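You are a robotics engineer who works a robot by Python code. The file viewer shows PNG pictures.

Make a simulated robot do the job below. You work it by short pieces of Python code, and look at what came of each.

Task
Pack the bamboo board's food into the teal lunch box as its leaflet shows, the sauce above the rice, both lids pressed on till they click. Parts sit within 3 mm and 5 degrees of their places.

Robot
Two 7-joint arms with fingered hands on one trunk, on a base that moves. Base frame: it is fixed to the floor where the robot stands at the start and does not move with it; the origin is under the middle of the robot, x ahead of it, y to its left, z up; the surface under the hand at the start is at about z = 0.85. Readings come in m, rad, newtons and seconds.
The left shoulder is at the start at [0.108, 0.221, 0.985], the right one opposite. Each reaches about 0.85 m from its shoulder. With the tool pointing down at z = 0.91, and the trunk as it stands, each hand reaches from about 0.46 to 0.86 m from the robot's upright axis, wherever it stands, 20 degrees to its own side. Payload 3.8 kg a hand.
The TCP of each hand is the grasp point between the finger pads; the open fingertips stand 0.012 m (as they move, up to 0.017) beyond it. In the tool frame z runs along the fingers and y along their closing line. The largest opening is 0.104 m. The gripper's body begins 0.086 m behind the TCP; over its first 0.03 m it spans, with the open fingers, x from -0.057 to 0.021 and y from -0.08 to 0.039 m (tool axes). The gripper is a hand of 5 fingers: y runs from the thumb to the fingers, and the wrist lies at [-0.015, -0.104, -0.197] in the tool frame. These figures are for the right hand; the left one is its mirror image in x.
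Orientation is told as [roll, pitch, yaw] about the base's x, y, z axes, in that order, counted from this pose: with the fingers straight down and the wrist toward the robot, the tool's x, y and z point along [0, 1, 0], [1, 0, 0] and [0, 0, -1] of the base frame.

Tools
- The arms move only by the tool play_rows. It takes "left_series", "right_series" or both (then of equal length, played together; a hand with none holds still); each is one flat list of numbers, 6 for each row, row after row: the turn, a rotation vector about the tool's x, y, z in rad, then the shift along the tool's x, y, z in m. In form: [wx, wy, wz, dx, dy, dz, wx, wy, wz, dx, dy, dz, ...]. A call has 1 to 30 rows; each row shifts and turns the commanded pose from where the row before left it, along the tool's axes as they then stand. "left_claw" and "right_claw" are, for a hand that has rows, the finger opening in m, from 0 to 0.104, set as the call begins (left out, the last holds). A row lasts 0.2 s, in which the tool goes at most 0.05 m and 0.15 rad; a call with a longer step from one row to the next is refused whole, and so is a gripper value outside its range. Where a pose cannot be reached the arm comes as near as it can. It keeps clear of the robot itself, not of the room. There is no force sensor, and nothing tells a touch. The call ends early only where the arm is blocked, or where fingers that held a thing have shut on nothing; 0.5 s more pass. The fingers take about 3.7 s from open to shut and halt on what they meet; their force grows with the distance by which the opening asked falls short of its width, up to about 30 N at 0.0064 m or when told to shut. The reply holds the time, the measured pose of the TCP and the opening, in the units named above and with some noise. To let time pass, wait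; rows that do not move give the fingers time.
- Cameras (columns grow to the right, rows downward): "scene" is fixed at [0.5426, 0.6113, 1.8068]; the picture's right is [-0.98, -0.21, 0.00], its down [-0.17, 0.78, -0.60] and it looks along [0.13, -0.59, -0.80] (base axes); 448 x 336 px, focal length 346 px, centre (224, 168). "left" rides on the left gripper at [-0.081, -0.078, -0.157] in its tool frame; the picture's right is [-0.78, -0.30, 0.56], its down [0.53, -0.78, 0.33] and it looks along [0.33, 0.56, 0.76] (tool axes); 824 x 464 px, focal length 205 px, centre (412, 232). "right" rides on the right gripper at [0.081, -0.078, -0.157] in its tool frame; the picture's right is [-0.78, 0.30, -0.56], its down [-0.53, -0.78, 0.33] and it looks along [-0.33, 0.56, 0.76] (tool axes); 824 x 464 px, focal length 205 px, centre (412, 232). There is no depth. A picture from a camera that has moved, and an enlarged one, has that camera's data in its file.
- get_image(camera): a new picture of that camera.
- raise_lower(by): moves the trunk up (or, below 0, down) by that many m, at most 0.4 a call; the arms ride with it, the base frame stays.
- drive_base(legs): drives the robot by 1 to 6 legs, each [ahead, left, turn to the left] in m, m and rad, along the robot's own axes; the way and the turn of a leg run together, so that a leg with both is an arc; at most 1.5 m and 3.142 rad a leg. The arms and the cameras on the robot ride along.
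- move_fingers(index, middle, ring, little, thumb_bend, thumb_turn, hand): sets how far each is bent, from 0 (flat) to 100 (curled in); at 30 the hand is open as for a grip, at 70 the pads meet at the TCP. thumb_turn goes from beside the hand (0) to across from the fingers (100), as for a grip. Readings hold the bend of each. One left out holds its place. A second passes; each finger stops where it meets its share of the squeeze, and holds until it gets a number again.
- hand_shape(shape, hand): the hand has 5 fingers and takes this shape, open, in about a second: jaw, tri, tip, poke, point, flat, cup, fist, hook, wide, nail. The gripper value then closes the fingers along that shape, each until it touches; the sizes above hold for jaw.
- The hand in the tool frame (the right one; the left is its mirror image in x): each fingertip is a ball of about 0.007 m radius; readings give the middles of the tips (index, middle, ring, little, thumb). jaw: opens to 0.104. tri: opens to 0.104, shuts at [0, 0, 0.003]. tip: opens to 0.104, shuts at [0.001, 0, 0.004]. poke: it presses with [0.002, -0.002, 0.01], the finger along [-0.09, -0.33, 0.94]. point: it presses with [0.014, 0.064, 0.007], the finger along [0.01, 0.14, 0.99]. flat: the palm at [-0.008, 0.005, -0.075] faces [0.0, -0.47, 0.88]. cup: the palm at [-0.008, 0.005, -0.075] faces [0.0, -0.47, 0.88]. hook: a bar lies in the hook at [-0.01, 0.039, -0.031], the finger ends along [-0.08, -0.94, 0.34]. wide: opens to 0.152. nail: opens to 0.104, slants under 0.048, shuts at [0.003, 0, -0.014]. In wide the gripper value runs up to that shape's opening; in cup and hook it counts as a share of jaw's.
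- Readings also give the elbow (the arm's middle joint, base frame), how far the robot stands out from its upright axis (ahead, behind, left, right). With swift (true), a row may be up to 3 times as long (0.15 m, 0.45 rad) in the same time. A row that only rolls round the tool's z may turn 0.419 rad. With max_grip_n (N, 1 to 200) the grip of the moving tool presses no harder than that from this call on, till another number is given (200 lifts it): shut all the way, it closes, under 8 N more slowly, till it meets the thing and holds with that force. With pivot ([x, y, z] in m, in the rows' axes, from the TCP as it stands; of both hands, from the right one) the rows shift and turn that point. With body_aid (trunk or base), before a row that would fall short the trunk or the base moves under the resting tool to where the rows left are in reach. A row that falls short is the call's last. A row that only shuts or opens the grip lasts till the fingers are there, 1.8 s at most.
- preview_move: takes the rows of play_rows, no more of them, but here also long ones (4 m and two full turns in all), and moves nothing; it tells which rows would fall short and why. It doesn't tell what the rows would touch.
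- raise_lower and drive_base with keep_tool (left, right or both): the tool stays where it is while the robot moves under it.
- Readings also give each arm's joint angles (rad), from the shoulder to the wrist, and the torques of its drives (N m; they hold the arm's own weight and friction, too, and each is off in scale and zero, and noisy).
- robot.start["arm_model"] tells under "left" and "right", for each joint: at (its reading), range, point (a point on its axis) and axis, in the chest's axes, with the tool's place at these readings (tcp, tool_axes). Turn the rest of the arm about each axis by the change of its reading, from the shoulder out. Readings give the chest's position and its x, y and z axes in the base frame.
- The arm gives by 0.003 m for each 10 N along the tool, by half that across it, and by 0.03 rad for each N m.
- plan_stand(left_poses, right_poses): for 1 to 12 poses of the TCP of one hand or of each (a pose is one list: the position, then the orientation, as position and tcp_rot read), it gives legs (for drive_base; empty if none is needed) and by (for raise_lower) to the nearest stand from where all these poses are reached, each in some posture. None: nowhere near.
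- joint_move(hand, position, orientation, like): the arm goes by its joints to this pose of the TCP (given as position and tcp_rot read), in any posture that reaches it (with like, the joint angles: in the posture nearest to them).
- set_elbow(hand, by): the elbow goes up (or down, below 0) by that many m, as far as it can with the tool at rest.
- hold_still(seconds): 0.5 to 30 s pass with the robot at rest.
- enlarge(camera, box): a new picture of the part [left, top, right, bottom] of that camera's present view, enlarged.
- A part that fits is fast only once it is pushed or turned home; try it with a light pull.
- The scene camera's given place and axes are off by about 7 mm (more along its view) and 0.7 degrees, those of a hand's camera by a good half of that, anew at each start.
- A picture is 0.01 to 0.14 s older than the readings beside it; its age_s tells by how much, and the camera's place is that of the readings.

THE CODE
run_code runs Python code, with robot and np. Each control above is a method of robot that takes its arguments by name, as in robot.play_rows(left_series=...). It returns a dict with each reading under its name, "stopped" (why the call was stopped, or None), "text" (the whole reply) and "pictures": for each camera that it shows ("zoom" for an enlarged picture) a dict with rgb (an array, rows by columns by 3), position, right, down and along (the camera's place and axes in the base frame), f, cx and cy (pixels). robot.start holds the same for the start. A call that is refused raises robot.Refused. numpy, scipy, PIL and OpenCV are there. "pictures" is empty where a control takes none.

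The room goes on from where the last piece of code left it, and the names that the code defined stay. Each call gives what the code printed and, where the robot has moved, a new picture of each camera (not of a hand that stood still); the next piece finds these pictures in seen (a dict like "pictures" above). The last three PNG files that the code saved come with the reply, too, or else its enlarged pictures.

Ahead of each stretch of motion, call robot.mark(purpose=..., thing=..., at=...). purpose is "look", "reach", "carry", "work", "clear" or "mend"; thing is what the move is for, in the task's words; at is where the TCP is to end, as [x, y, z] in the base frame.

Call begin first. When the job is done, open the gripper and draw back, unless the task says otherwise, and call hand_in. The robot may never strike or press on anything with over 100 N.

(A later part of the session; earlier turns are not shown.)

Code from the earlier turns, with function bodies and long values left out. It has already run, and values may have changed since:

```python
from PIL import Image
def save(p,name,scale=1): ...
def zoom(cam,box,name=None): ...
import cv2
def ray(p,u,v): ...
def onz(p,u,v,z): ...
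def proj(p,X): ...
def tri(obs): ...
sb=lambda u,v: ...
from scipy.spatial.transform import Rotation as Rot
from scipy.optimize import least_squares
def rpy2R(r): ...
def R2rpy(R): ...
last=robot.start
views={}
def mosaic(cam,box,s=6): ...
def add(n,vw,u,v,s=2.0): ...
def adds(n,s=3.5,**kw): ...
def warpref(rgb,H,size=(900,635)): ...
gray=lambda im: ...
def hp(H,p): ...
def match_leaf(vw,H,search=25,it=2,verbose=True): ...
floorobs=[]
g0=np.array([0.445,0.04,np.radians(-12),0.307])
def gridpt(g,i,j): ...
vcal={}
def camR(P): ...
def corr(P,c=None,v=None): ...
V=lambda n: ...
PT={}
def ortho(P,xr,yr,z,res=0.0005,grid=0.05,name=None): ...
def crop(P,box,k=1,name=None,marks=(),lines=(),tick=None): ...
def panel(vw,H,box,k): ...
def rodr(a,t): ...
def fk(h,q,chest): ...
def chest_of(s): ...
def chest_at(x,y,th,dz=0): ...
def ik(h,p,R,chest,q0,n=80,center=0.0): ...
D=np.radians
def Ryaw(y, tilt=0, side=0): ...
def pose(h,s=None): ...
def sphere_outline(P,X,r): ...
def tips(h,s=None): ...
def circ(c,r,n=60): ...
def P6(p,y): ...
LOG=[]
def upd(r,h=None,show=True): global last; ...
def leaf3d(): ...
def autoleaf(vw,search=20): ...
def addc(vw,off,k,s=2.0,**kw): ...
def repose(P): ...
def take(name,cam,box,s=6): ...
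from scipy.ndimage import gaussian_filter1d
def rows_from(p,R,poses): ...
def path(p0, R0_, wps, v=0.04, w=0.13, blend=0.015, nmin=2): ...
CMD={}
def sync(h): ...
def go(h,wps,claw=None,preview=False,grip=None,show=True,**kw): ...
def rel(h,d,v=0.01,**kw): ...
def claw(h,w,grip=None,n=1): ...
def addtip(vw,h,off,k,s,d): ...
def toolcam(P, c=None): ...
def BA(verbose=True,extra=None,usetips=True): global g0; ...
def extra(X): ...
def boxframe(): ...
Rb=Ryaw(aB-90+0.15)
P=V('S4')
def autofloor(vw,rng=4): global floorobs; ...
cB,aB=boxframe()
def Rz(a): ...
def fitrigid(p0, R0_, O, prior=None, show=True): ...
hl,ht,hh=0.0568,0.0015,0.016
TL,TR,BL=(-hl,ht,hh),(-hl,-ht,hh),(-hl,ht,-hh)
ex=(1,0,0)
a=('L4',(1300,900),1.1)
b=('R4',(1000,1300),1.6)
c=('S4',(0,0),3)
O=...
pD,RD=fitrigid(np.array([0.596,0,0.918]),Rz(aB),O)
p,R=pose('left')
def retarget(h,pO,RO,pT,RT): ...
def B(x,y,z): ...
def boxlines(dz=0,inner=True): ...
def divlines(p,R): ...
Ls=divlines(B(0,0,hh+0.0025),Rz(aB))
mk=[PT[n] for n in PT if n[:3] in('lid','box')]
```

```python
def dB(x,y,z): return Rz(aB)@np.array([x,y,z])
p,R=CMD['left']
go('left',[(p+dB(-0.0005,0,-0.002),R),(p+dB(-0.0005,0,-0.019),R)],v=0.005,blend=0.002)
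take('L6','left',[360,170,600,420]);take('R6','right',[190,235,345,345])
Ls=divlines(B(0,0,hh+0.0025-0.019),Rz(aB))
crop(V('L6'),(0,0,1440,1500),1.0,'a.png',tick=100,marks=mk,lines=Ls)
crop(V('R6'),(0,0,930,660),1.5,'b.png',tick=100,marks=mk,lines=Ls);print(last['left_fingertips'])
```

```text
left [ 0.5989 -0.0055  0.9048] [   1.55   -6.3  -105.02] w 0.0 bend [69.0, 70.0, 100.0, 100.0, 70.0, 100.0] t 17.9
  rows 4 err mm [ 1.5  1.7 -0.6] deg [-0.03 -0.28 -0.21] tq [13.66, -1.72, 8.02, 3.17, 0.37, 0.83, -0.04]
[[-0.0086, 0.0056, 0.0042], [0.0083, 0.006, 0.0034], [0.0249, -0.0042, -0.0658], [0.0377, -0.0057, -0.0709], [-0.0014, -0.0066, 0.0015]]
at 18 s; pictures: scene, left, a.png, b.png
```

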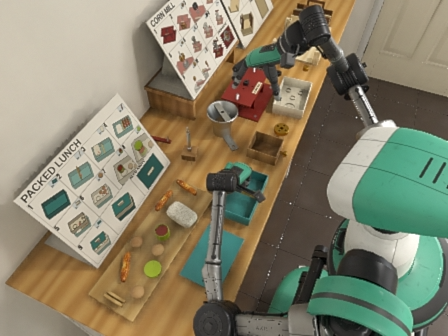

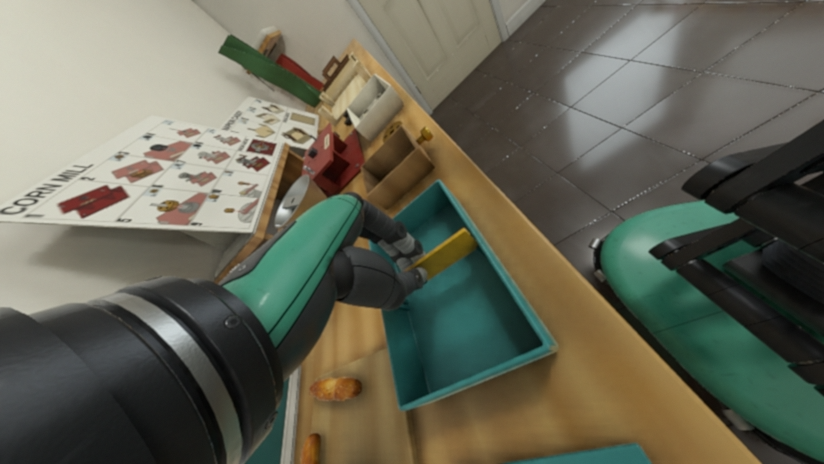

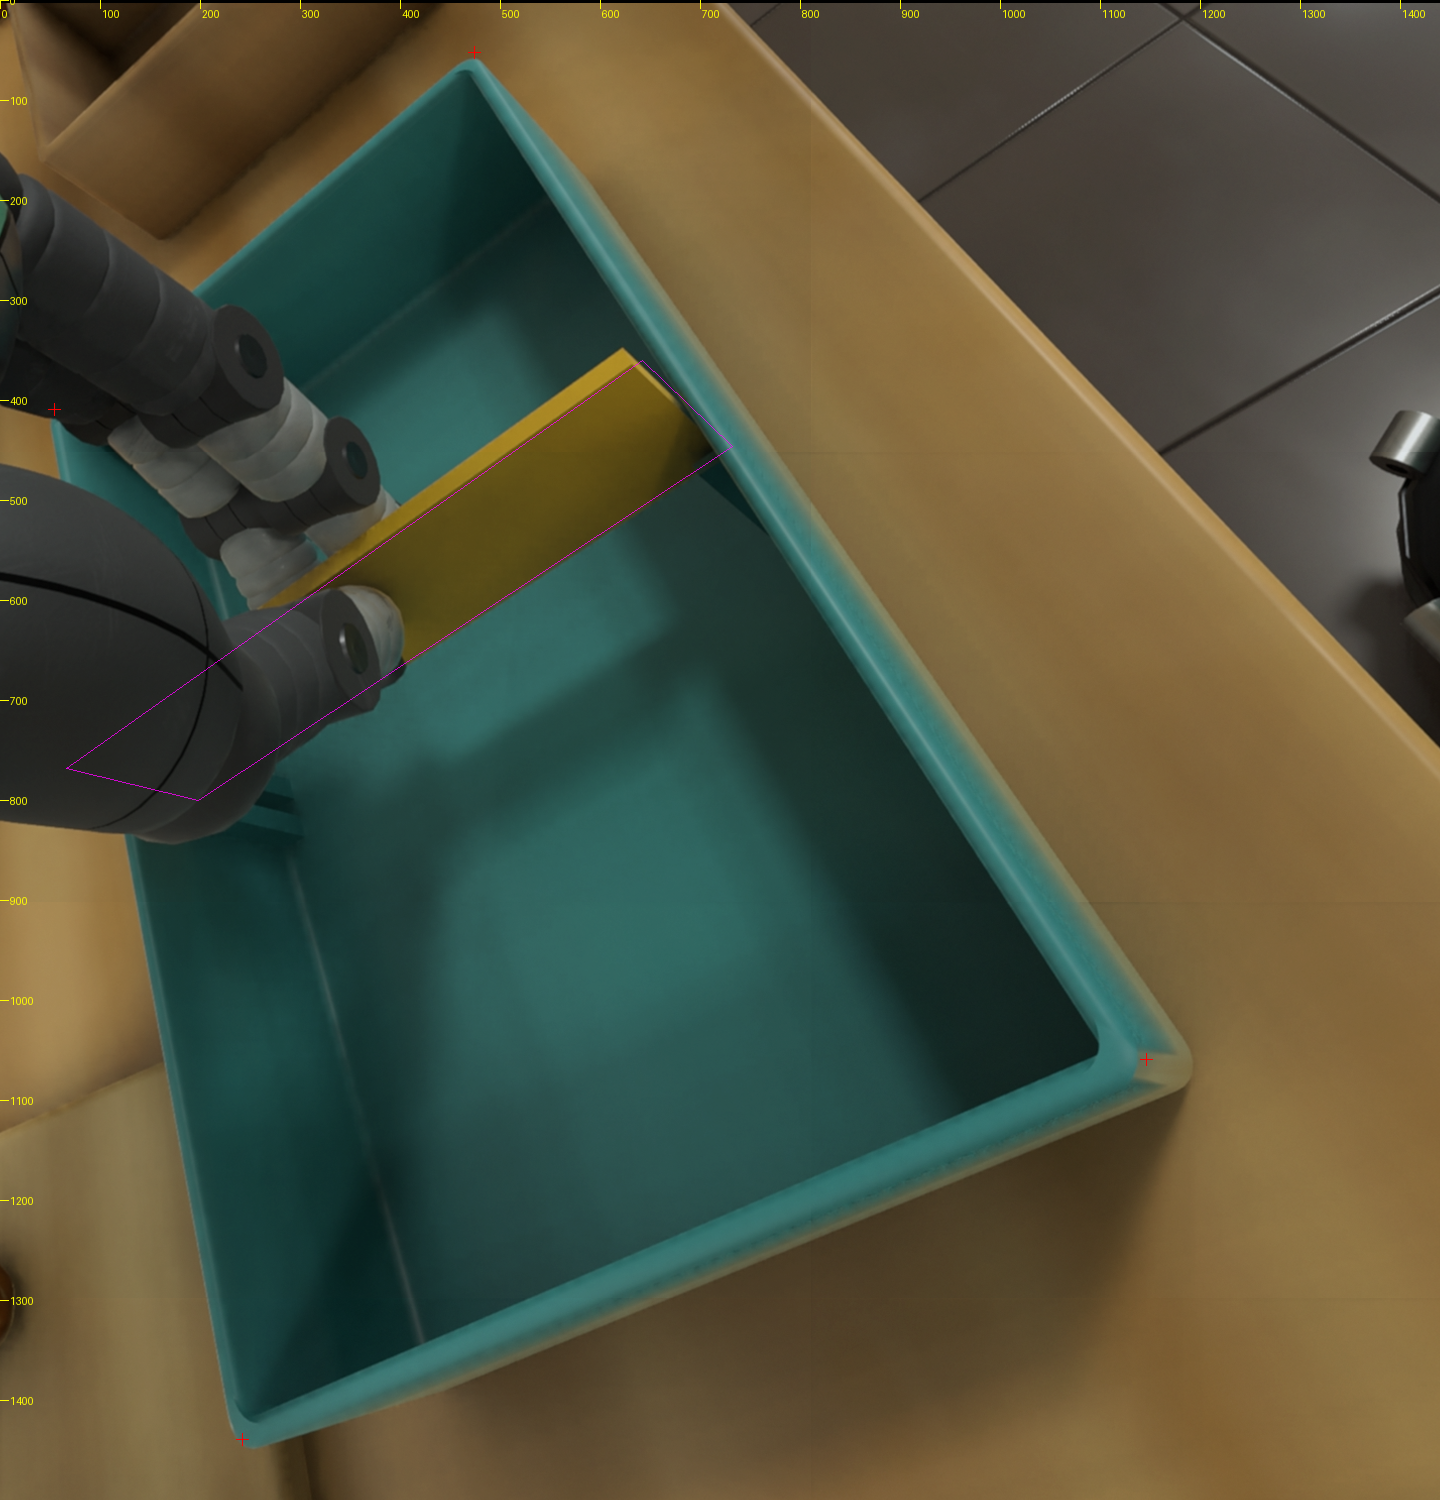

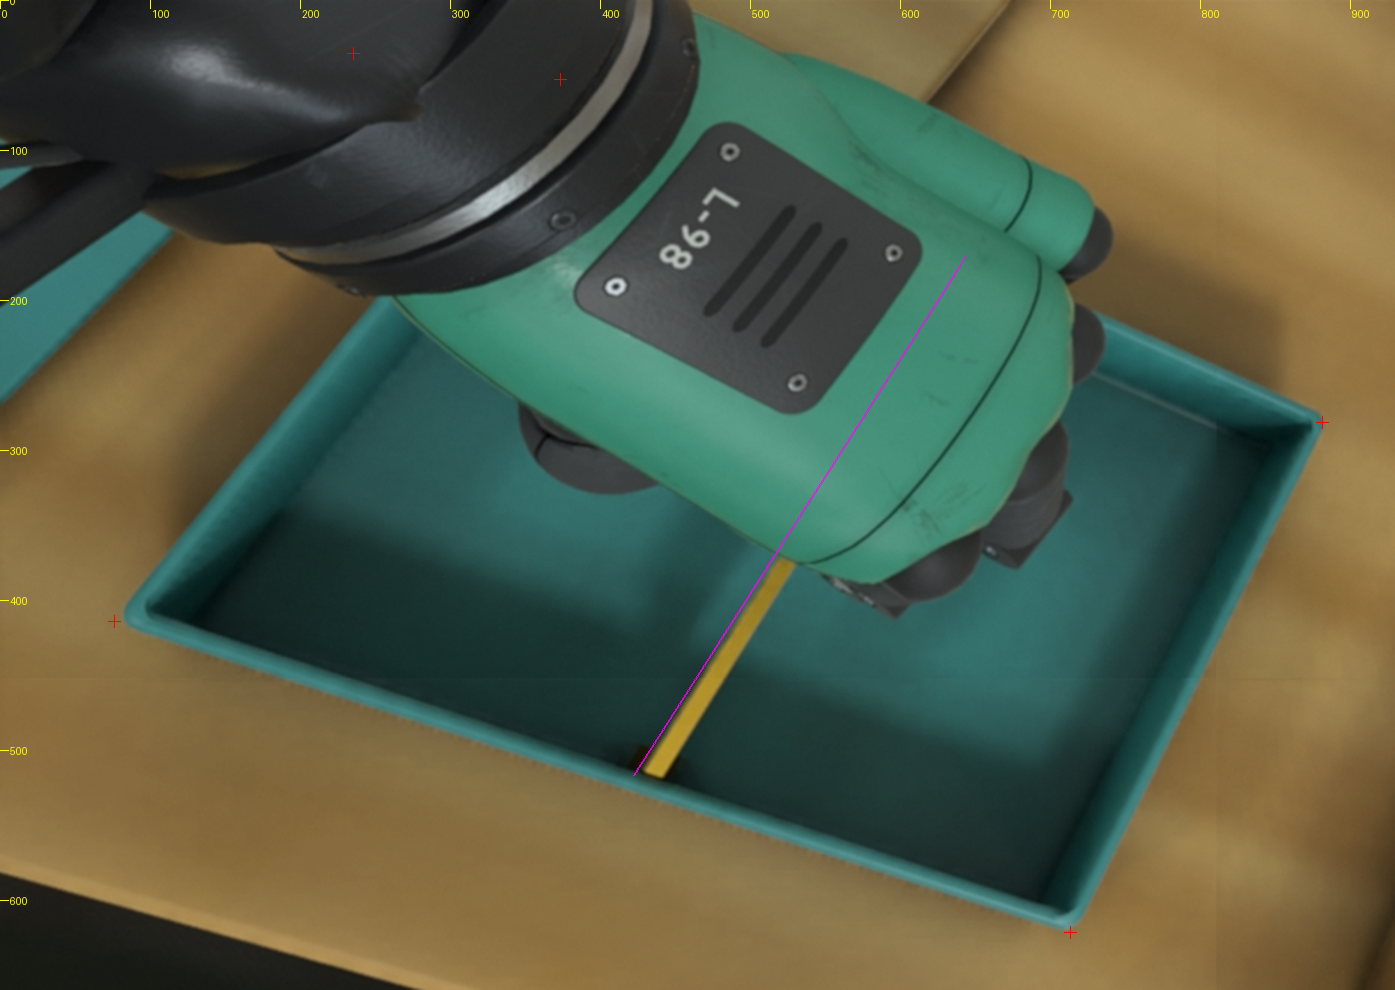

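```python
rel('left',(0,0,-0.0245),v=0.006)
RFIX='R4'
def takeR(name,box):
    P=take(name,'right',box)
    if RFIX:
        F=views[RFIX]
        for k in('position','right','down','along','_R'): P[k]=F[k]
        vcal[name]=vcal[RFIX]
    return V(name)
take('L7','left',[340,160,600,440]);takeR('R7',[190,235,345,345])
Ls=divlines(B(0,0,hh-0.0395),Rz(aB))
crop(V('L7'),(0,0,1560,1680),1.0,'a.png',tick=100,marks=mk,lines=Ls)
crop(V('R7'),(0,0,930,660),1.5,'b.png',tick=100,marks=mk,lines=Ls);print(last['left_fingertips'])
def force(h,s1,s0):
    pp,RR,Ps,As=fk(h,s1[h+'_joint angles'],chest_of(s1));J=np.cross(As,pp-Ps)
    w=1/np.array([.25,.25,.15,.15,.06,.05,.04]);dt=np.array(s1[h+'_joint torques'])-np.array(s0[h+'_joint torques'])
    return -np.linalg.lstsq(J*w[:,None],dt*w,rcond=None)[0]
print('force on tool',force('left',LOG[-1],LOG[-2]),force('left',LOG[-2],LOG[-3]))
```

```text
left [ 0.5991 -0.0063  0.8817] [   1.6    -6.36 -104.97] w 0.0 bend [69.0, 70.0, 100.0, 100.0, 70.0, 100.0] t 19.1
  rows 5 err mm [1.7 0.9 0.8] deg [-0.1  -0.32 -0.15] tq [11.92, -1.47, 6.82, 3.28, 0.23, 0.72, -0.11]
[[-0.0086, 0.0056, 0.0042], [0.008, 0.005, 0.0031], [0.0249, -0.0042, -0.0658], [0.0377, -0.0057, -0.0709], [-0.0014, -0.0066, 0.0015]]
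force on tool [0.3705 1.2931 3.1427] [ 0.047   0.131  -0.3943]
at 19 s; pictures: scene, left, a.png, b.png
```

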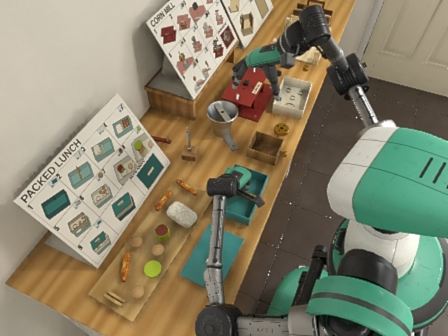

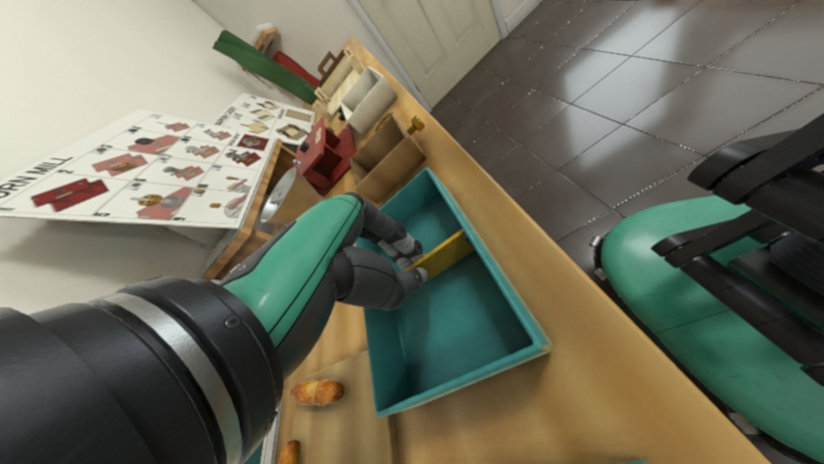

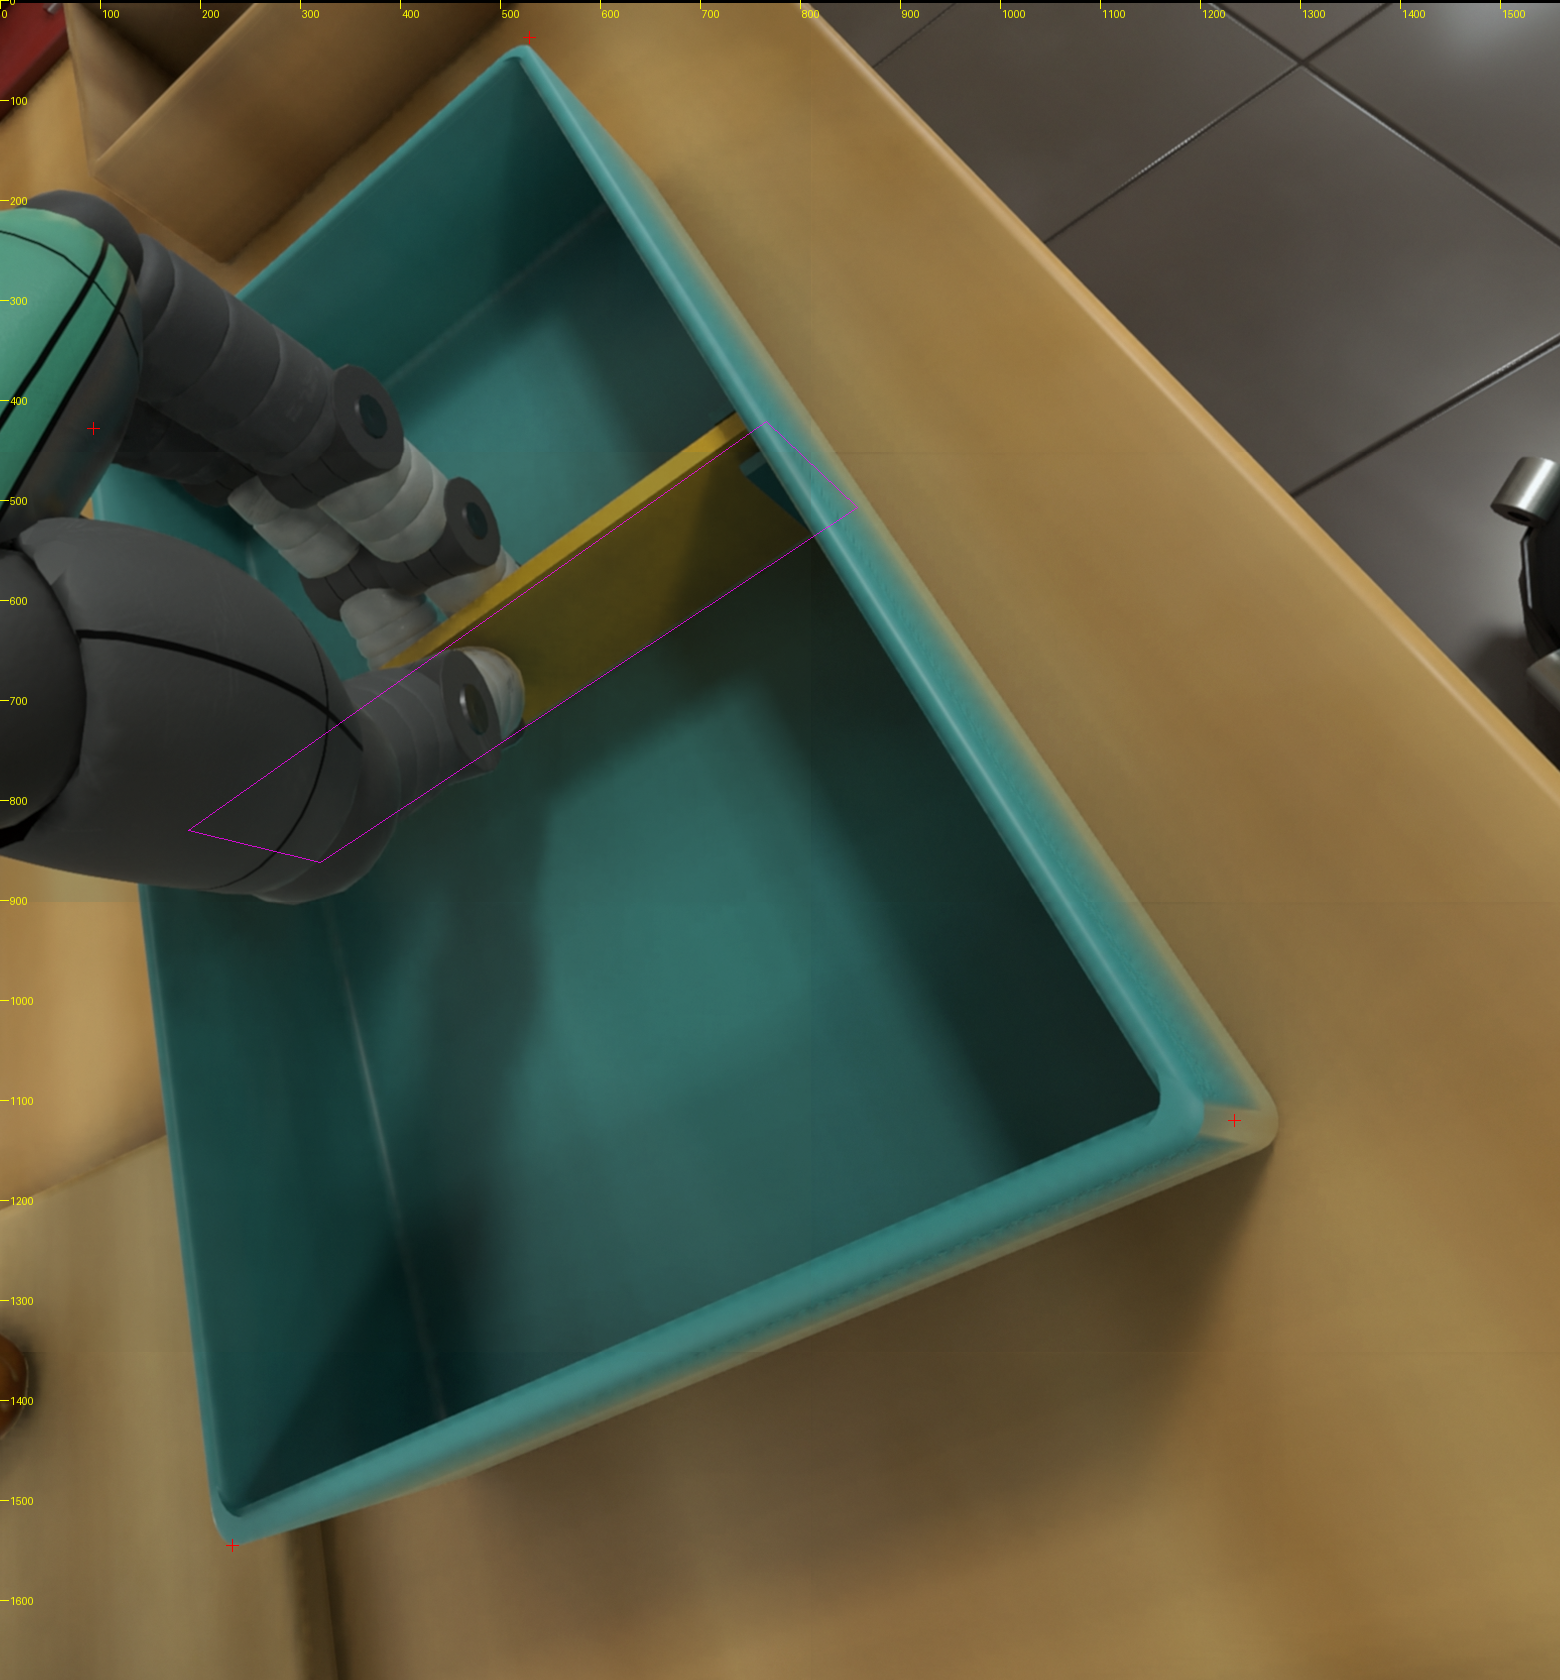

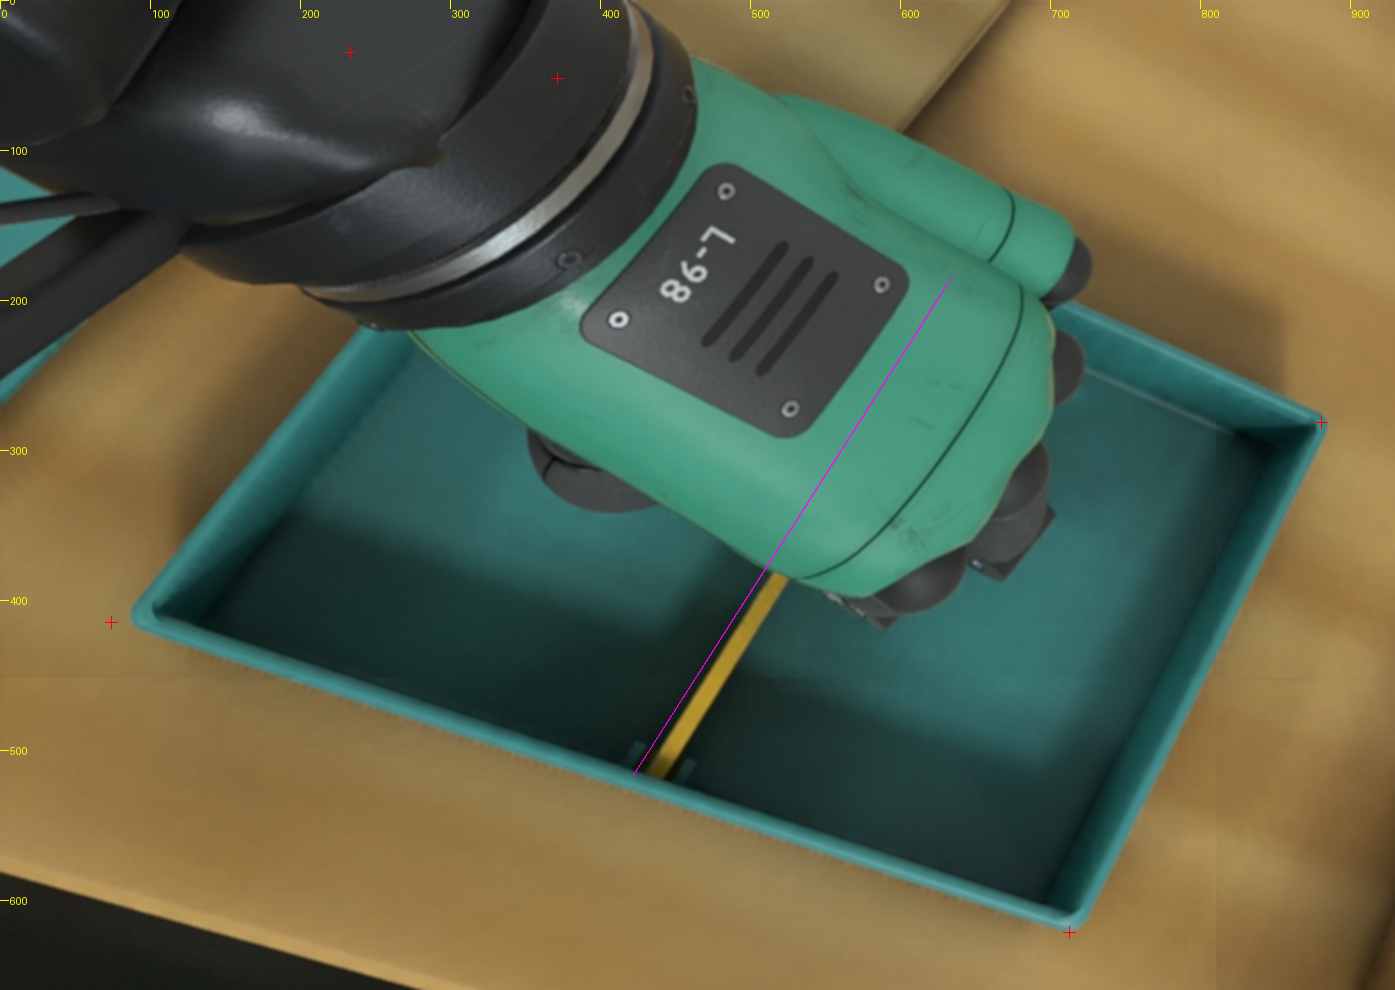

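```python
def segm(P,kind):
    hsv=cv2.cvtColor(cv2.GaussianBlur(P['rgb'],(0,0),0.8),cv2.COLOR_RGB2HSV).astype(int)
    if kind=='rice': m=(hsv[...,1]<78)&(hsv[...,2]>85)
    return m
def grab(P,c,R,half,it=4):
    cs=np.array([c+R@(np.array(half)*[a,b,d]) for a in(-1,1) for b in(-1,1) for d in(-1,1)]);q=proj(P,cs)
    l,t=np.maximum(q.min(0)-25,0).astype(int);r,b=(q.max(0)+25).astype(int)
    im=np.ascontiguousarray(P['rgb'][t:b,l:r]);m=np.zeros(im.shape[:2],np.uint8)
    for s_,val in((1.15,2),(0.8,3),(0.4,1)):
        qq=proj(P,c+(cs-c)*s_)-[l,t];cv2.fillConvexPoly(m,cv2.convexHull(qq.astype(np.int32)),val)
    cv2.grabCut(im,m,None,np.zeros((1,65)),np.zeros((1,65)),it,cv2.GC_INIT_WITH_MASK)
    return (m&1).astype(bool),(l,t),im
def sq_pts(a,b,c,e1,e2,n=40):
    u,v=np.meshgrid(np.linspace(-np.pi/2,np.pi/2,n//2+1),np.linspace(0,2*np.pi,n*2,endpoint=False))
    sp=lambda x,e:np.sign(x)*np.abs(x)**e
    return np.stack([a*sp(np.cos(u),e1)*sp(np.cos(v),e2),b*sp(np.cos(u),e1)*sp(np.sin(v),e2),c*sp(np.sin(u),e1)],-1).reshape(-1,3)
DIRS=np.stack([np.cos(np.arange(32)*np.pi/16),np.sin(np.arange(32)*np.pi/16)])
def sheet(ims,name,h=420):
    ims=[cv2.resize(i,(int(i.shape[1]*h/i.shape[0]),h),interpolation=cv2.INTER_CUBIC) for i in ims];rows=[[]]
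    for i in ims:
        if sum(j.shape[1] for j in rows[-1])+i.shape[1]>1800 and rows[-1]: rows.append([])
        rows[-1].append(i)
    W=max(sum(j.shape[1] for j in r) for r in rows)
    Image.fromarray(np.vstack([np.pad(np.hstack(r),((0,0),(0,W-sum(j.shape[1] for j in r)),(0,0))) for r in rows])).save(name)
def sils(c,yaw,half,vs):
    S=[];ims=[]
    for vw in vs:
        P=V(vw);m,o,im=grab(P,np.array(c),Rz(yaw),half)
        cn=max(cv2.findContours(m.astype(np.uint8),cv2.RETR_EXTERNAL,cv2.CHAIN_APPROX_NONE)[0],key=len)
        S.append((P,((cn[:,0]+o+0.5)@DIRS).max(0)+0.4));im=im.copy();cv2.drawContours(im,[cn],-1,(0,0,255),1);ims.append(im)
    return S,ims
def fitsq(S,c,yaw,half,e=(0.6,0.4),zb=None):
    def res(x):
        X=sq_pts(*x[4:9])@Rz(x[3]*1000).T+x[:3]
        return np.concatenate([(proj(P,X)@DIRS).max(0)-s for P,s in S]+([[(x[2]-x[6]-zb)/0.0002]] if zb else []))
    s=least_squares(res,np.r_[c,yaw/1000,half,e],x_scale=[.01]*7+[1,1],loss='soft_l1',f_scale=1.5);x=s.x.copy();x[3]*=1000
    print('c',x[:3],'yaw %.1f'%x[3],'size',2*x[4:7],'e',x[7:],'rms',s.fun.std().round(2));return x
ZB=PT['dBN'][2];print('board',ZB)
VS=['S0','L0','R0','L1','R1']
S,ims=sils((0.762,0.112,0.874),-24,(0.048,0.031,0.015),VS+['L2']);RICE=fitsq(S,(0.762,0.112,0.874),-24,(0.045,0.028,0.013),zb=ZB);sheet(ims,'a.png')
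SA={};allims=[]
for n,c,y,vs in(('A',(0.876,0.299,0.869),102,VS),('B',(0.836,0.068,0.869),73,VS+['L2']),('C',(0.778,0.005,0.869),-28,VS+['L4'])):
    S,ims=sils(c,y,(0.048,0.0135,0.011),vs);SA[n]=fitsq(S,c,y,(0.044,0.011,0.008),(0.8,0.6),zb=ZB);allims+=ims
sheet(allims,'b.png',300)
```

```text
board 0.8613816314778925
code28:16: RuntimeWarning: divide by zero encountered in power
  sp=lambda x,e:np.sign(x)*np.abs(x)**e
code28:16: RuntimeWarning: invalid value encountered in multiply
  sp=lambda x,e:np.sign(x)*np.abs(x)**e
c [0.7642 0.1082 0.8751] yaw -24.3 size [0.0923 0.0561 0.0328] e [0.5363 0.4067] rms 1.52
c [0.8753 0.2991 0.868 ] yaw 101.4 size [0.0859 0.0201 0.0135] e [0.2615 0.6354] rms 3.04
c [0.8356 0.067  0.8685] yaw 72.1 size [0.086  0.0199 0.0165] e [0.4057 0.6526] rms 2.8
c [0.778  0.0034 0.8686] yaw -27.0 size [0.0862 0.021  0.0145] e [0.316  0.6654] rms 1.36
at 19 s; pictures: a.png, b.png
```

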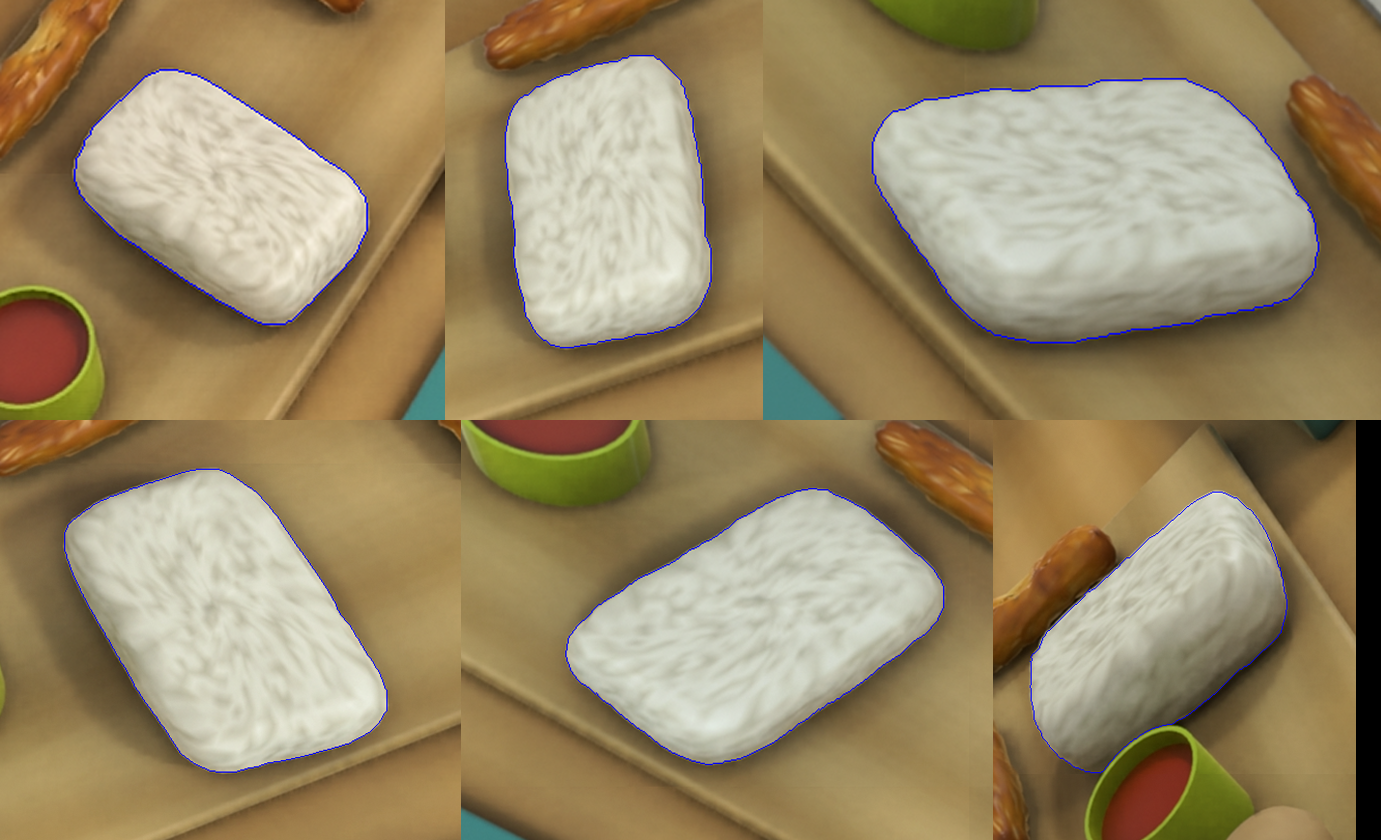

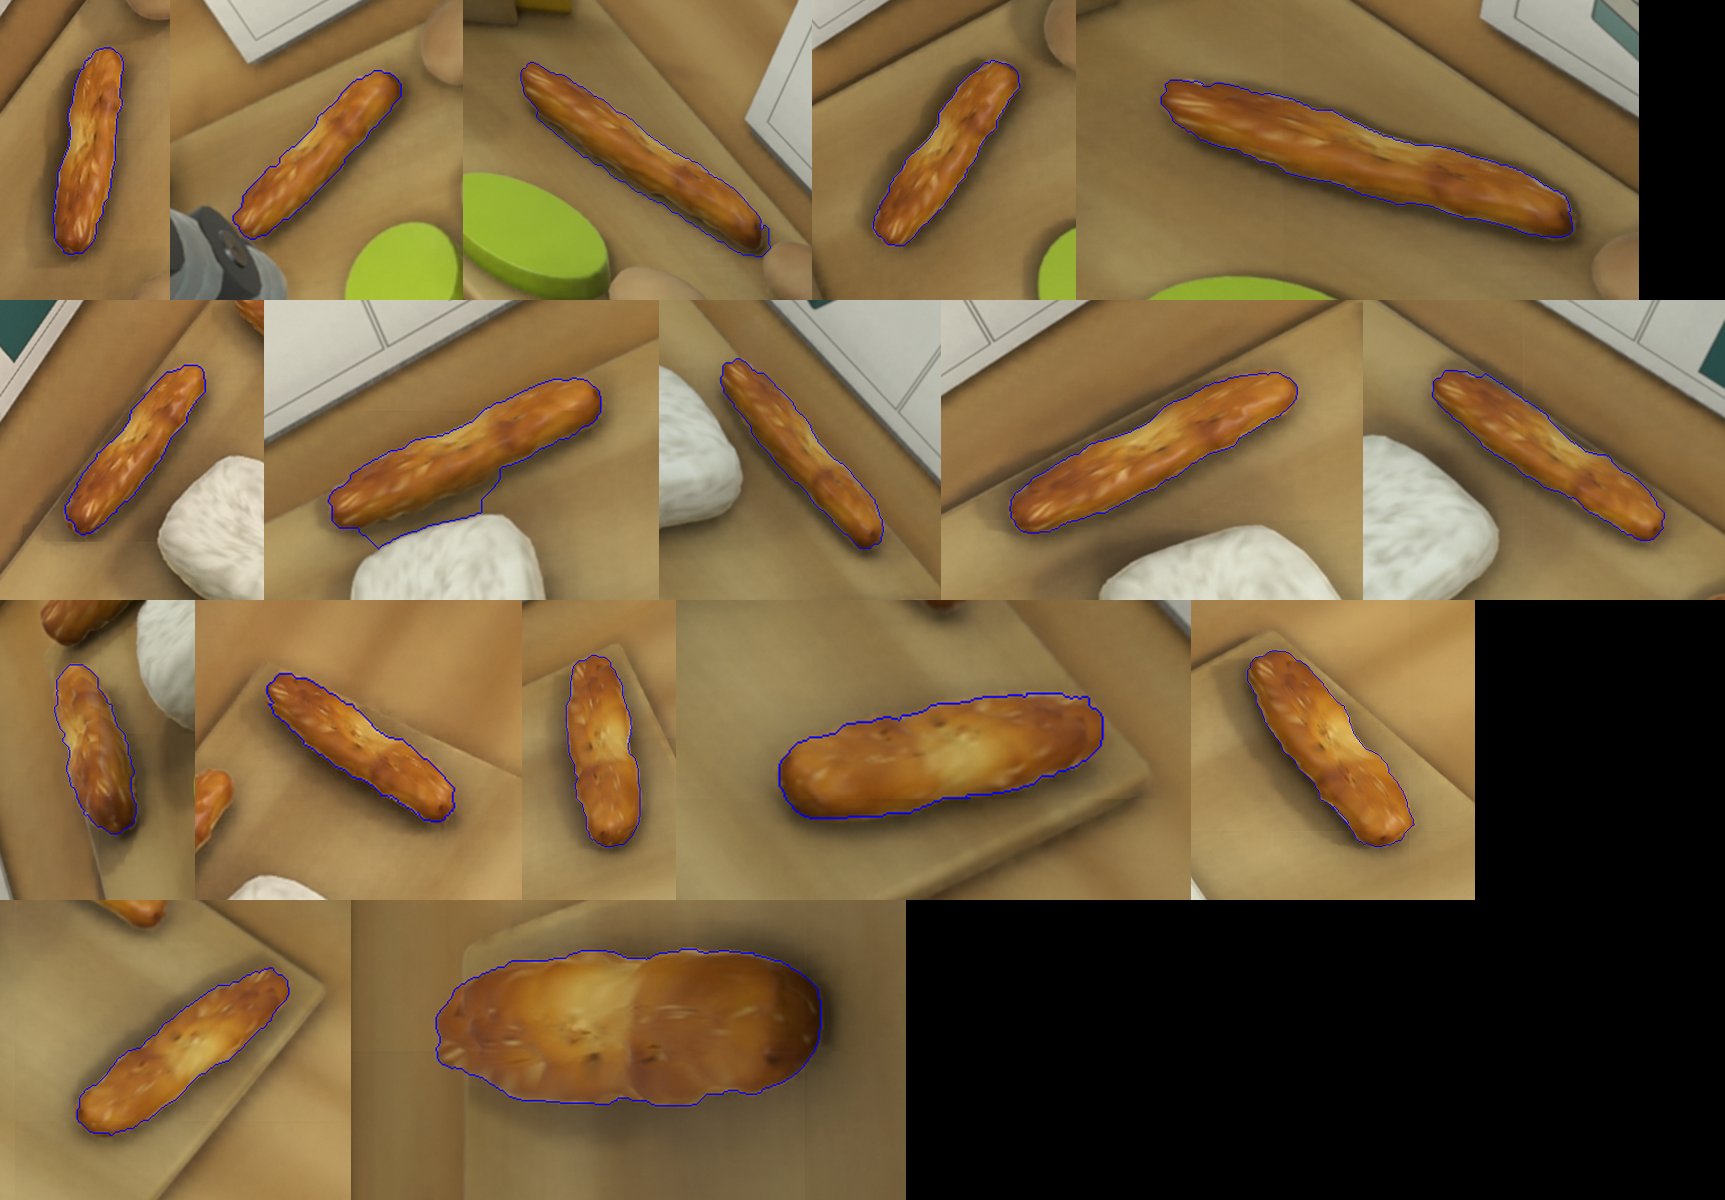

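```python
def onx(vw,off,k,uv,x):
    P=toolcam(views[vw]);o,d=ray(P,off[0]+uv[0]/k,off[1]+uv[1]/k);return (o+d*(x-o[0])/d[0])*1000
for vw,off,k,H in[('L0',(0,1100),1.2,[(514,187),(602,223),(828,1027)]),('L2',(1500,1000),1.5,[(519,436),(666,583),(767,1185)]),('L4',(1300,900),1.1,[(563,523),(676,637),(677,843)])]:
    T=np.array(views[vw]['state']['left_fingertips'])
    print(vw,views[vw]['state']['left_gripper_width'],'PIP',onx(vw,off,k,H[0],T[0,0]*0.5-0.0108).round(1),'DIP',onx(vw,off,k,H[1],T[0,0]*0.85-0.0064).round(1),'tip',T[0]*1000,'| tIP',onx(vw,off,k,H[2],T[4,0]-0.0075).round(1),'tip',T[4]*1000)
p,R=pose('left',views['L2']['state'])
for n,a,b in [('PIP',(519,436),(597,583)),('DIP',(666,583),(660,678)),('tIP',(767,1185),(215,318))]:
    X,e=tri([(V('L2'),1500+a[0]/1.5,1000+a[1]/1.5),(V('R2'),b[0]/1.5,b[1]/1.5)]);print(n,R.T@(X-p)*1000,e)
for n,b,z in[('mPIP',(836,614),-0.034),('mDIP',(850,700),-0.009),('inail',(780,757),0.008)]:
    X=onz(V('R2'),b[0]/1.5,b[1]/1.5,p[2]-z);print(n,R.T@(X-p)*1000)
p,R=pose('right',robot.start)
for n,uv,x in[('mPIP',(307,697),-0.0035),('mDIP',(252,880),-0.0048)]:
    o,d=ray(V('S0'),1620+uv[0]/4,330+uv[1]/4);o=R.T@(o-p);d=R.T@d;print(n,(o+d*(x-o[0])/d[0])*1000)
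crop(V('S2'),(300,50,700,450),3.5,'a.png',tick=50)
take('S7','scene',[200,150,280,230]);crop(V('S7'),(0,0,480,480),3,'b.png',tick=50,marks=mk)
```

```text
L0 0.1037 PIP [-13.6  47.6 -32.7] DIP [-11.1  57.8  -6.1] tip [-5.5 58.6  2.7] | tIP [ -7.  -53.4 -13.9] tip [  0.5 -58.2   2.3]
L2 0.0294 PIP [-15.5  41.2 -28.5] DIP [-14.4  33.1  -4.6] tip [-9.4 21.6  3.9] | tIP [ -7.9 -33.2 -16. ] tip [ -0.4 -23.4   3.2]
L4 0.0 PIP [-15.1  24.6 -28.9] DIP [-13.7  15.5  -4.7] tip [-8.6  5.6  4.2] | tIP [ -8.9 -16.3 -16. ] tip [-1.4 -6.6  1.5]
PIP [-18.1417  34.8685 -34.4628] [9.597210581482113e-05, 9.597210581503848e-05]
DIP [-16.4832  27.8937 -10.8506] [0.00028527196204061793, 0.0002852719620403636]
tIP [ -7.6835 -33.9561 -16.7023] [0.00026830849912844103, 0.0002683084991282801]
mPIP [  0.7382  47.2571 -33.9048]
mDIP [ 0.191  36.9847 -8.9259]
inail [-8.8335 26.9573  8.0451]
mPIP [ -3.5     63.5614 -41.6516]
mDIP [ -4.8     65.9796 -12.9008]
at 19 s; pictures: a.png, b.png
```

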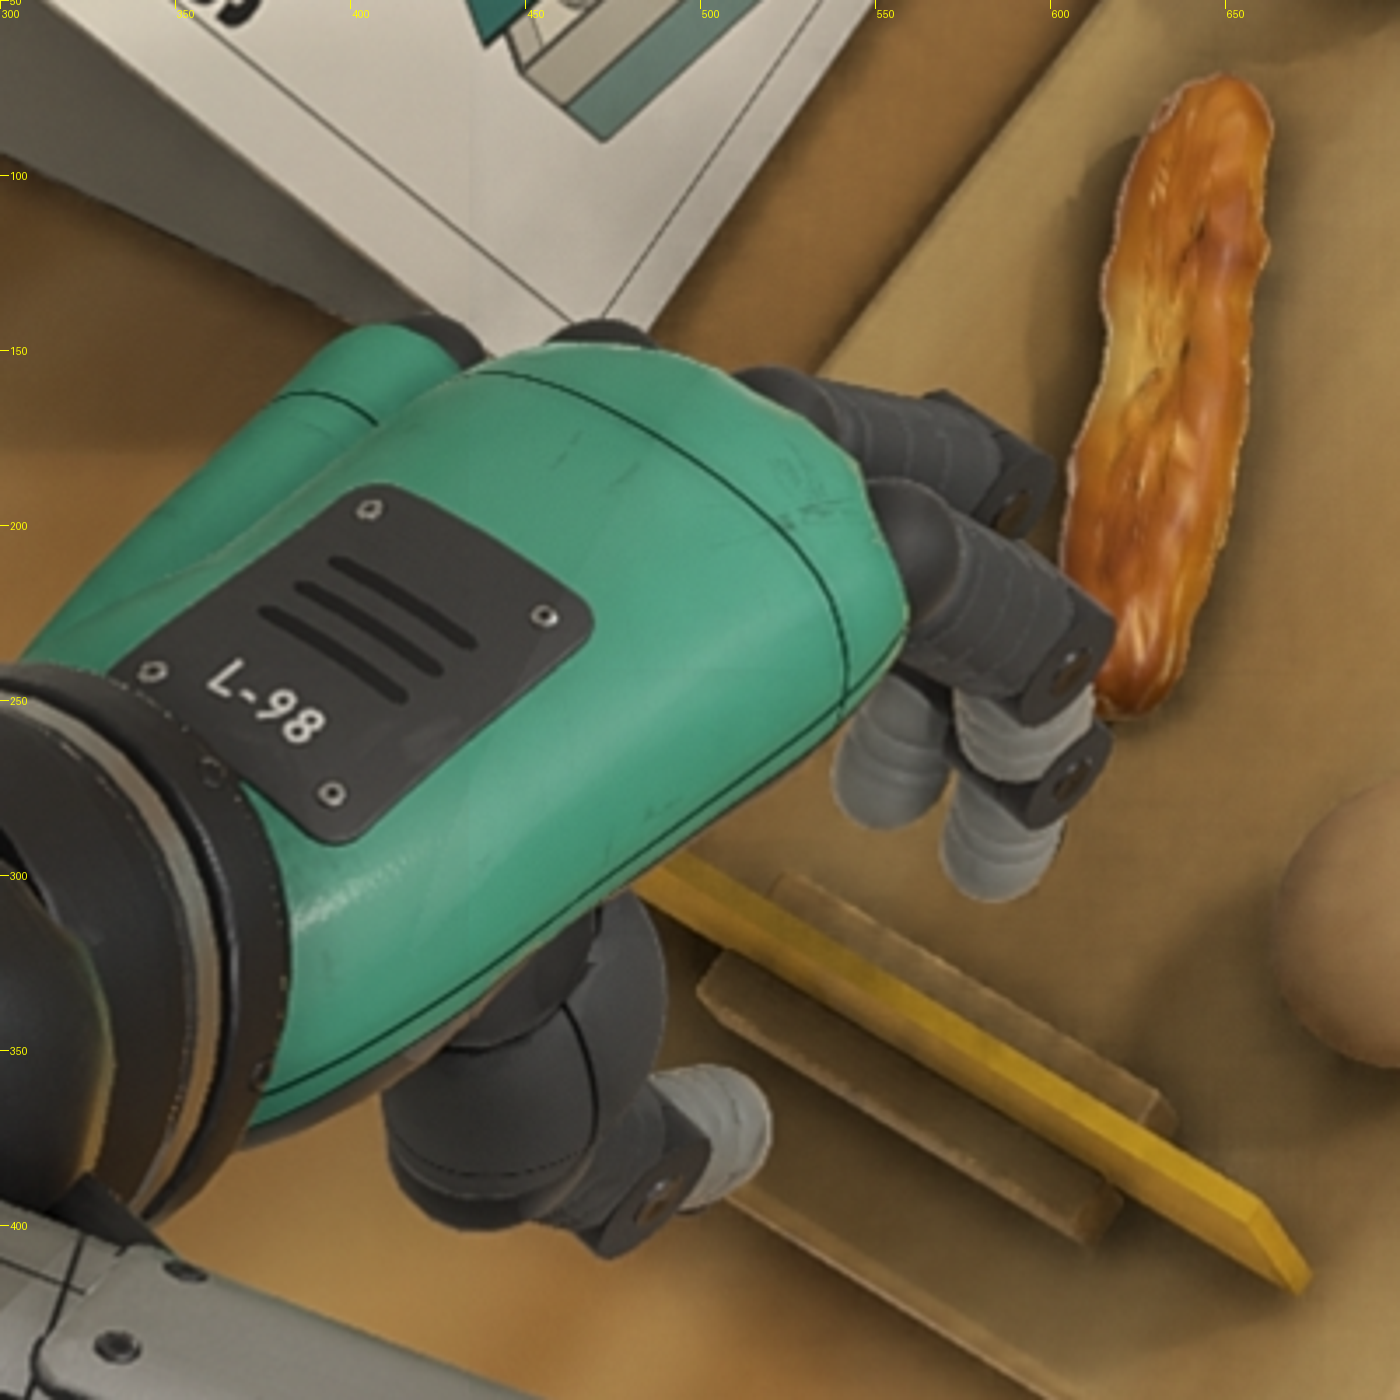

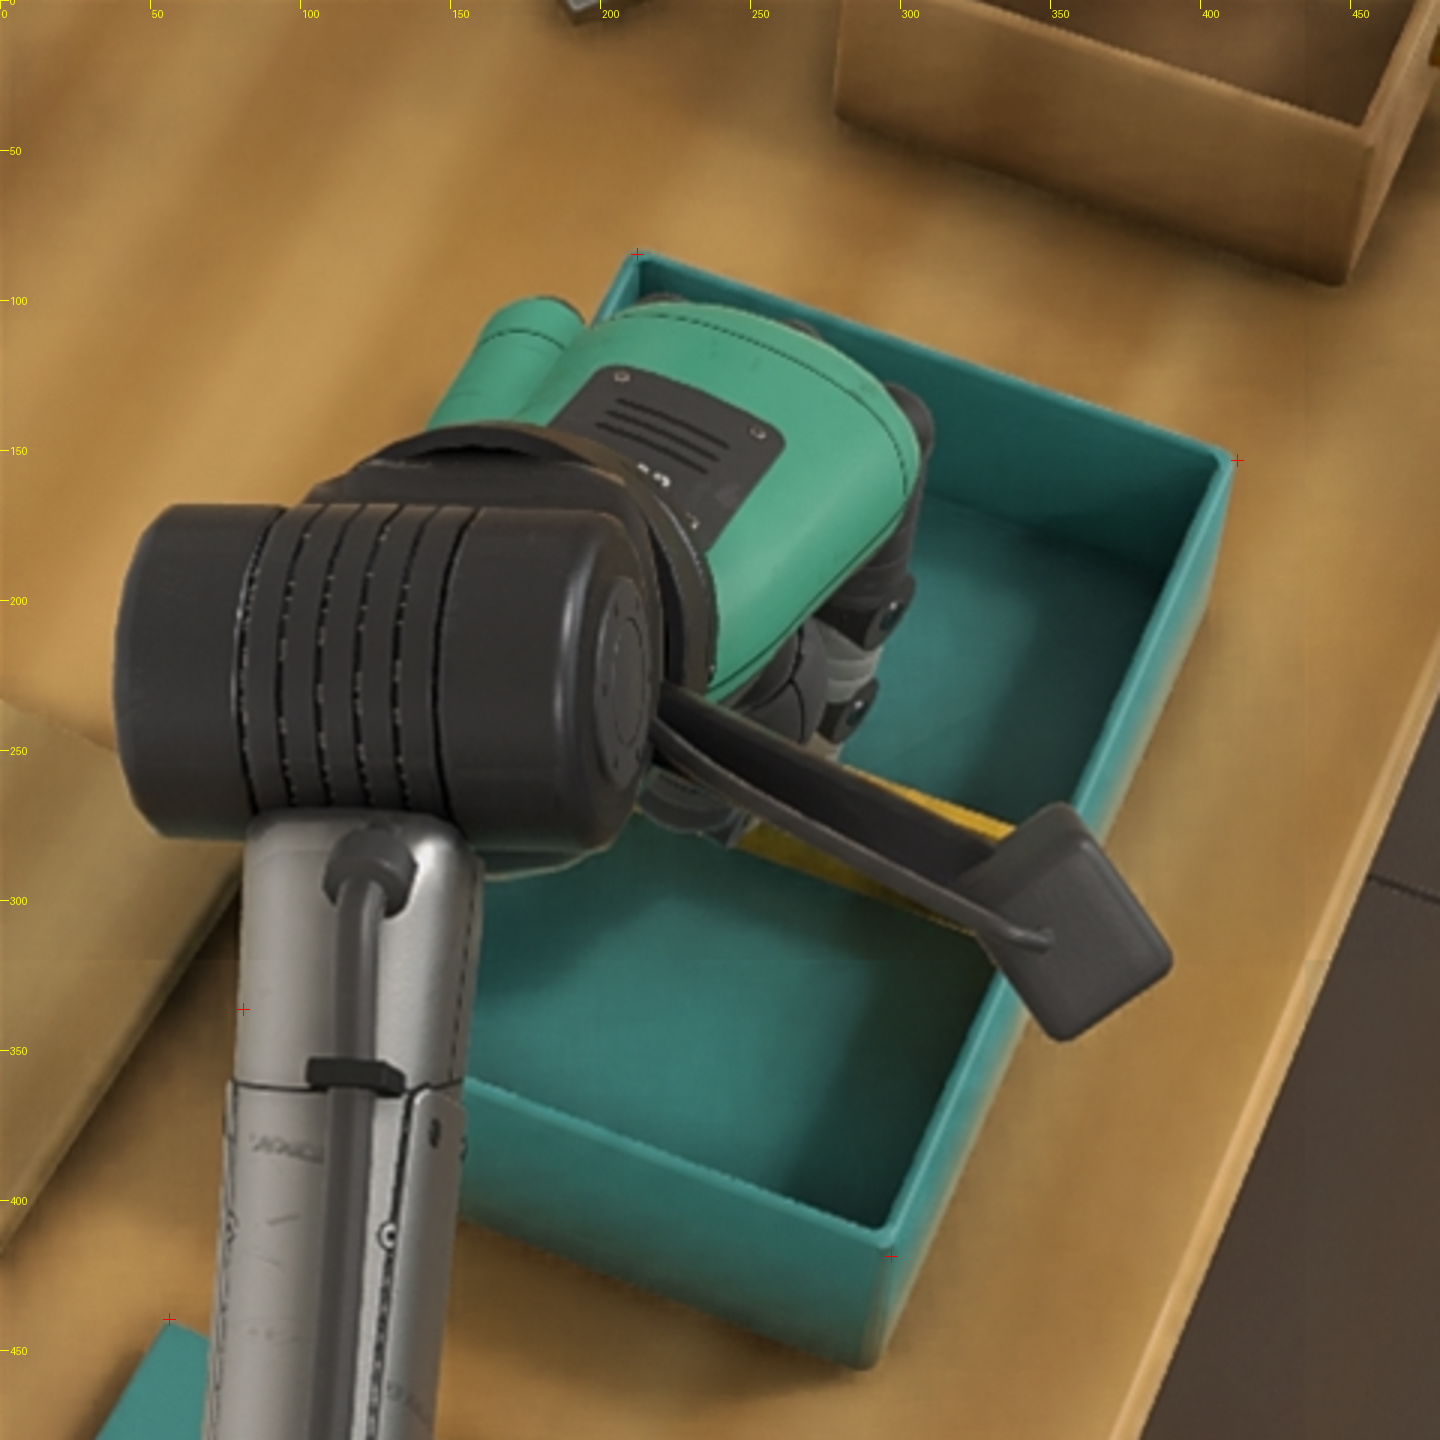

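```python
robot.mark(purpose='clear',thing='divider',at=[0.6,0.0,0.93])
claw('left',0.013)
robot.mark(purpose='reach',thing='rice',at=[0.764,0.108,0.889])
p,R=CMD['left'];Rr=Ryaw(-114.0)
go('left',[(p+[0,0,0.05],R),((0.755,0.10,0.945),Rr),((0.7632,0.107,0.915),Rr)],claw=0.068,blend=0.02)
take('L8','left',[100,60,700,420]);takeR('R8',[190,200,345,345]);take('S8','scene',[200,150,280,230])
autoleaf('L8')
crop(V('L8'),(1300,300,3300,2100),0.9,'a.png',tick=100,marks=mk+[RICE[:3]+[0,0,0.016]])
crop(V('R8'),(0,210,930,870),1.9,'b.png',tick=100,marks=mk)
crop(V('S8'),(0,0,480,480),3,'c.png',tick=50,marks=mk)
```

```text
left [ 0.5979 -0.0062  0.8804] [   1.49   -6.3  -104.97] w 0.0147 bend [65.0, 65.0, 97.0, 97.0, 64.0, 100.0] t 20.6
  tips [[-0.0091, 0.0139, 0.0048], [0.009, 0.0129, 0.0036], [0.0252, -0.0085, -0.0571], [0.0371, -0.0078, -0.0624], [-0.0001, -0.0153, 0.0029]]
left [0.7657 0.1087 0.9148] [   0.23    0.06 -114.19] w 0.0657 bend [44.0, 44.0, 95.0, 96.0, 46.0, 99.0] t 23.1
  rows 10 err mm [ 2.5  1.7 -0.2] deg [-0.04 -0.23 -0.19] tq [16.72, -1.16, 6.91, 3.09, 0.68, 0.4, -0.04]
L8 leaflet pts 1 rms 8.219239300662377
at 23 s; pictures: scene, left, a.png, b.png, c.png
```

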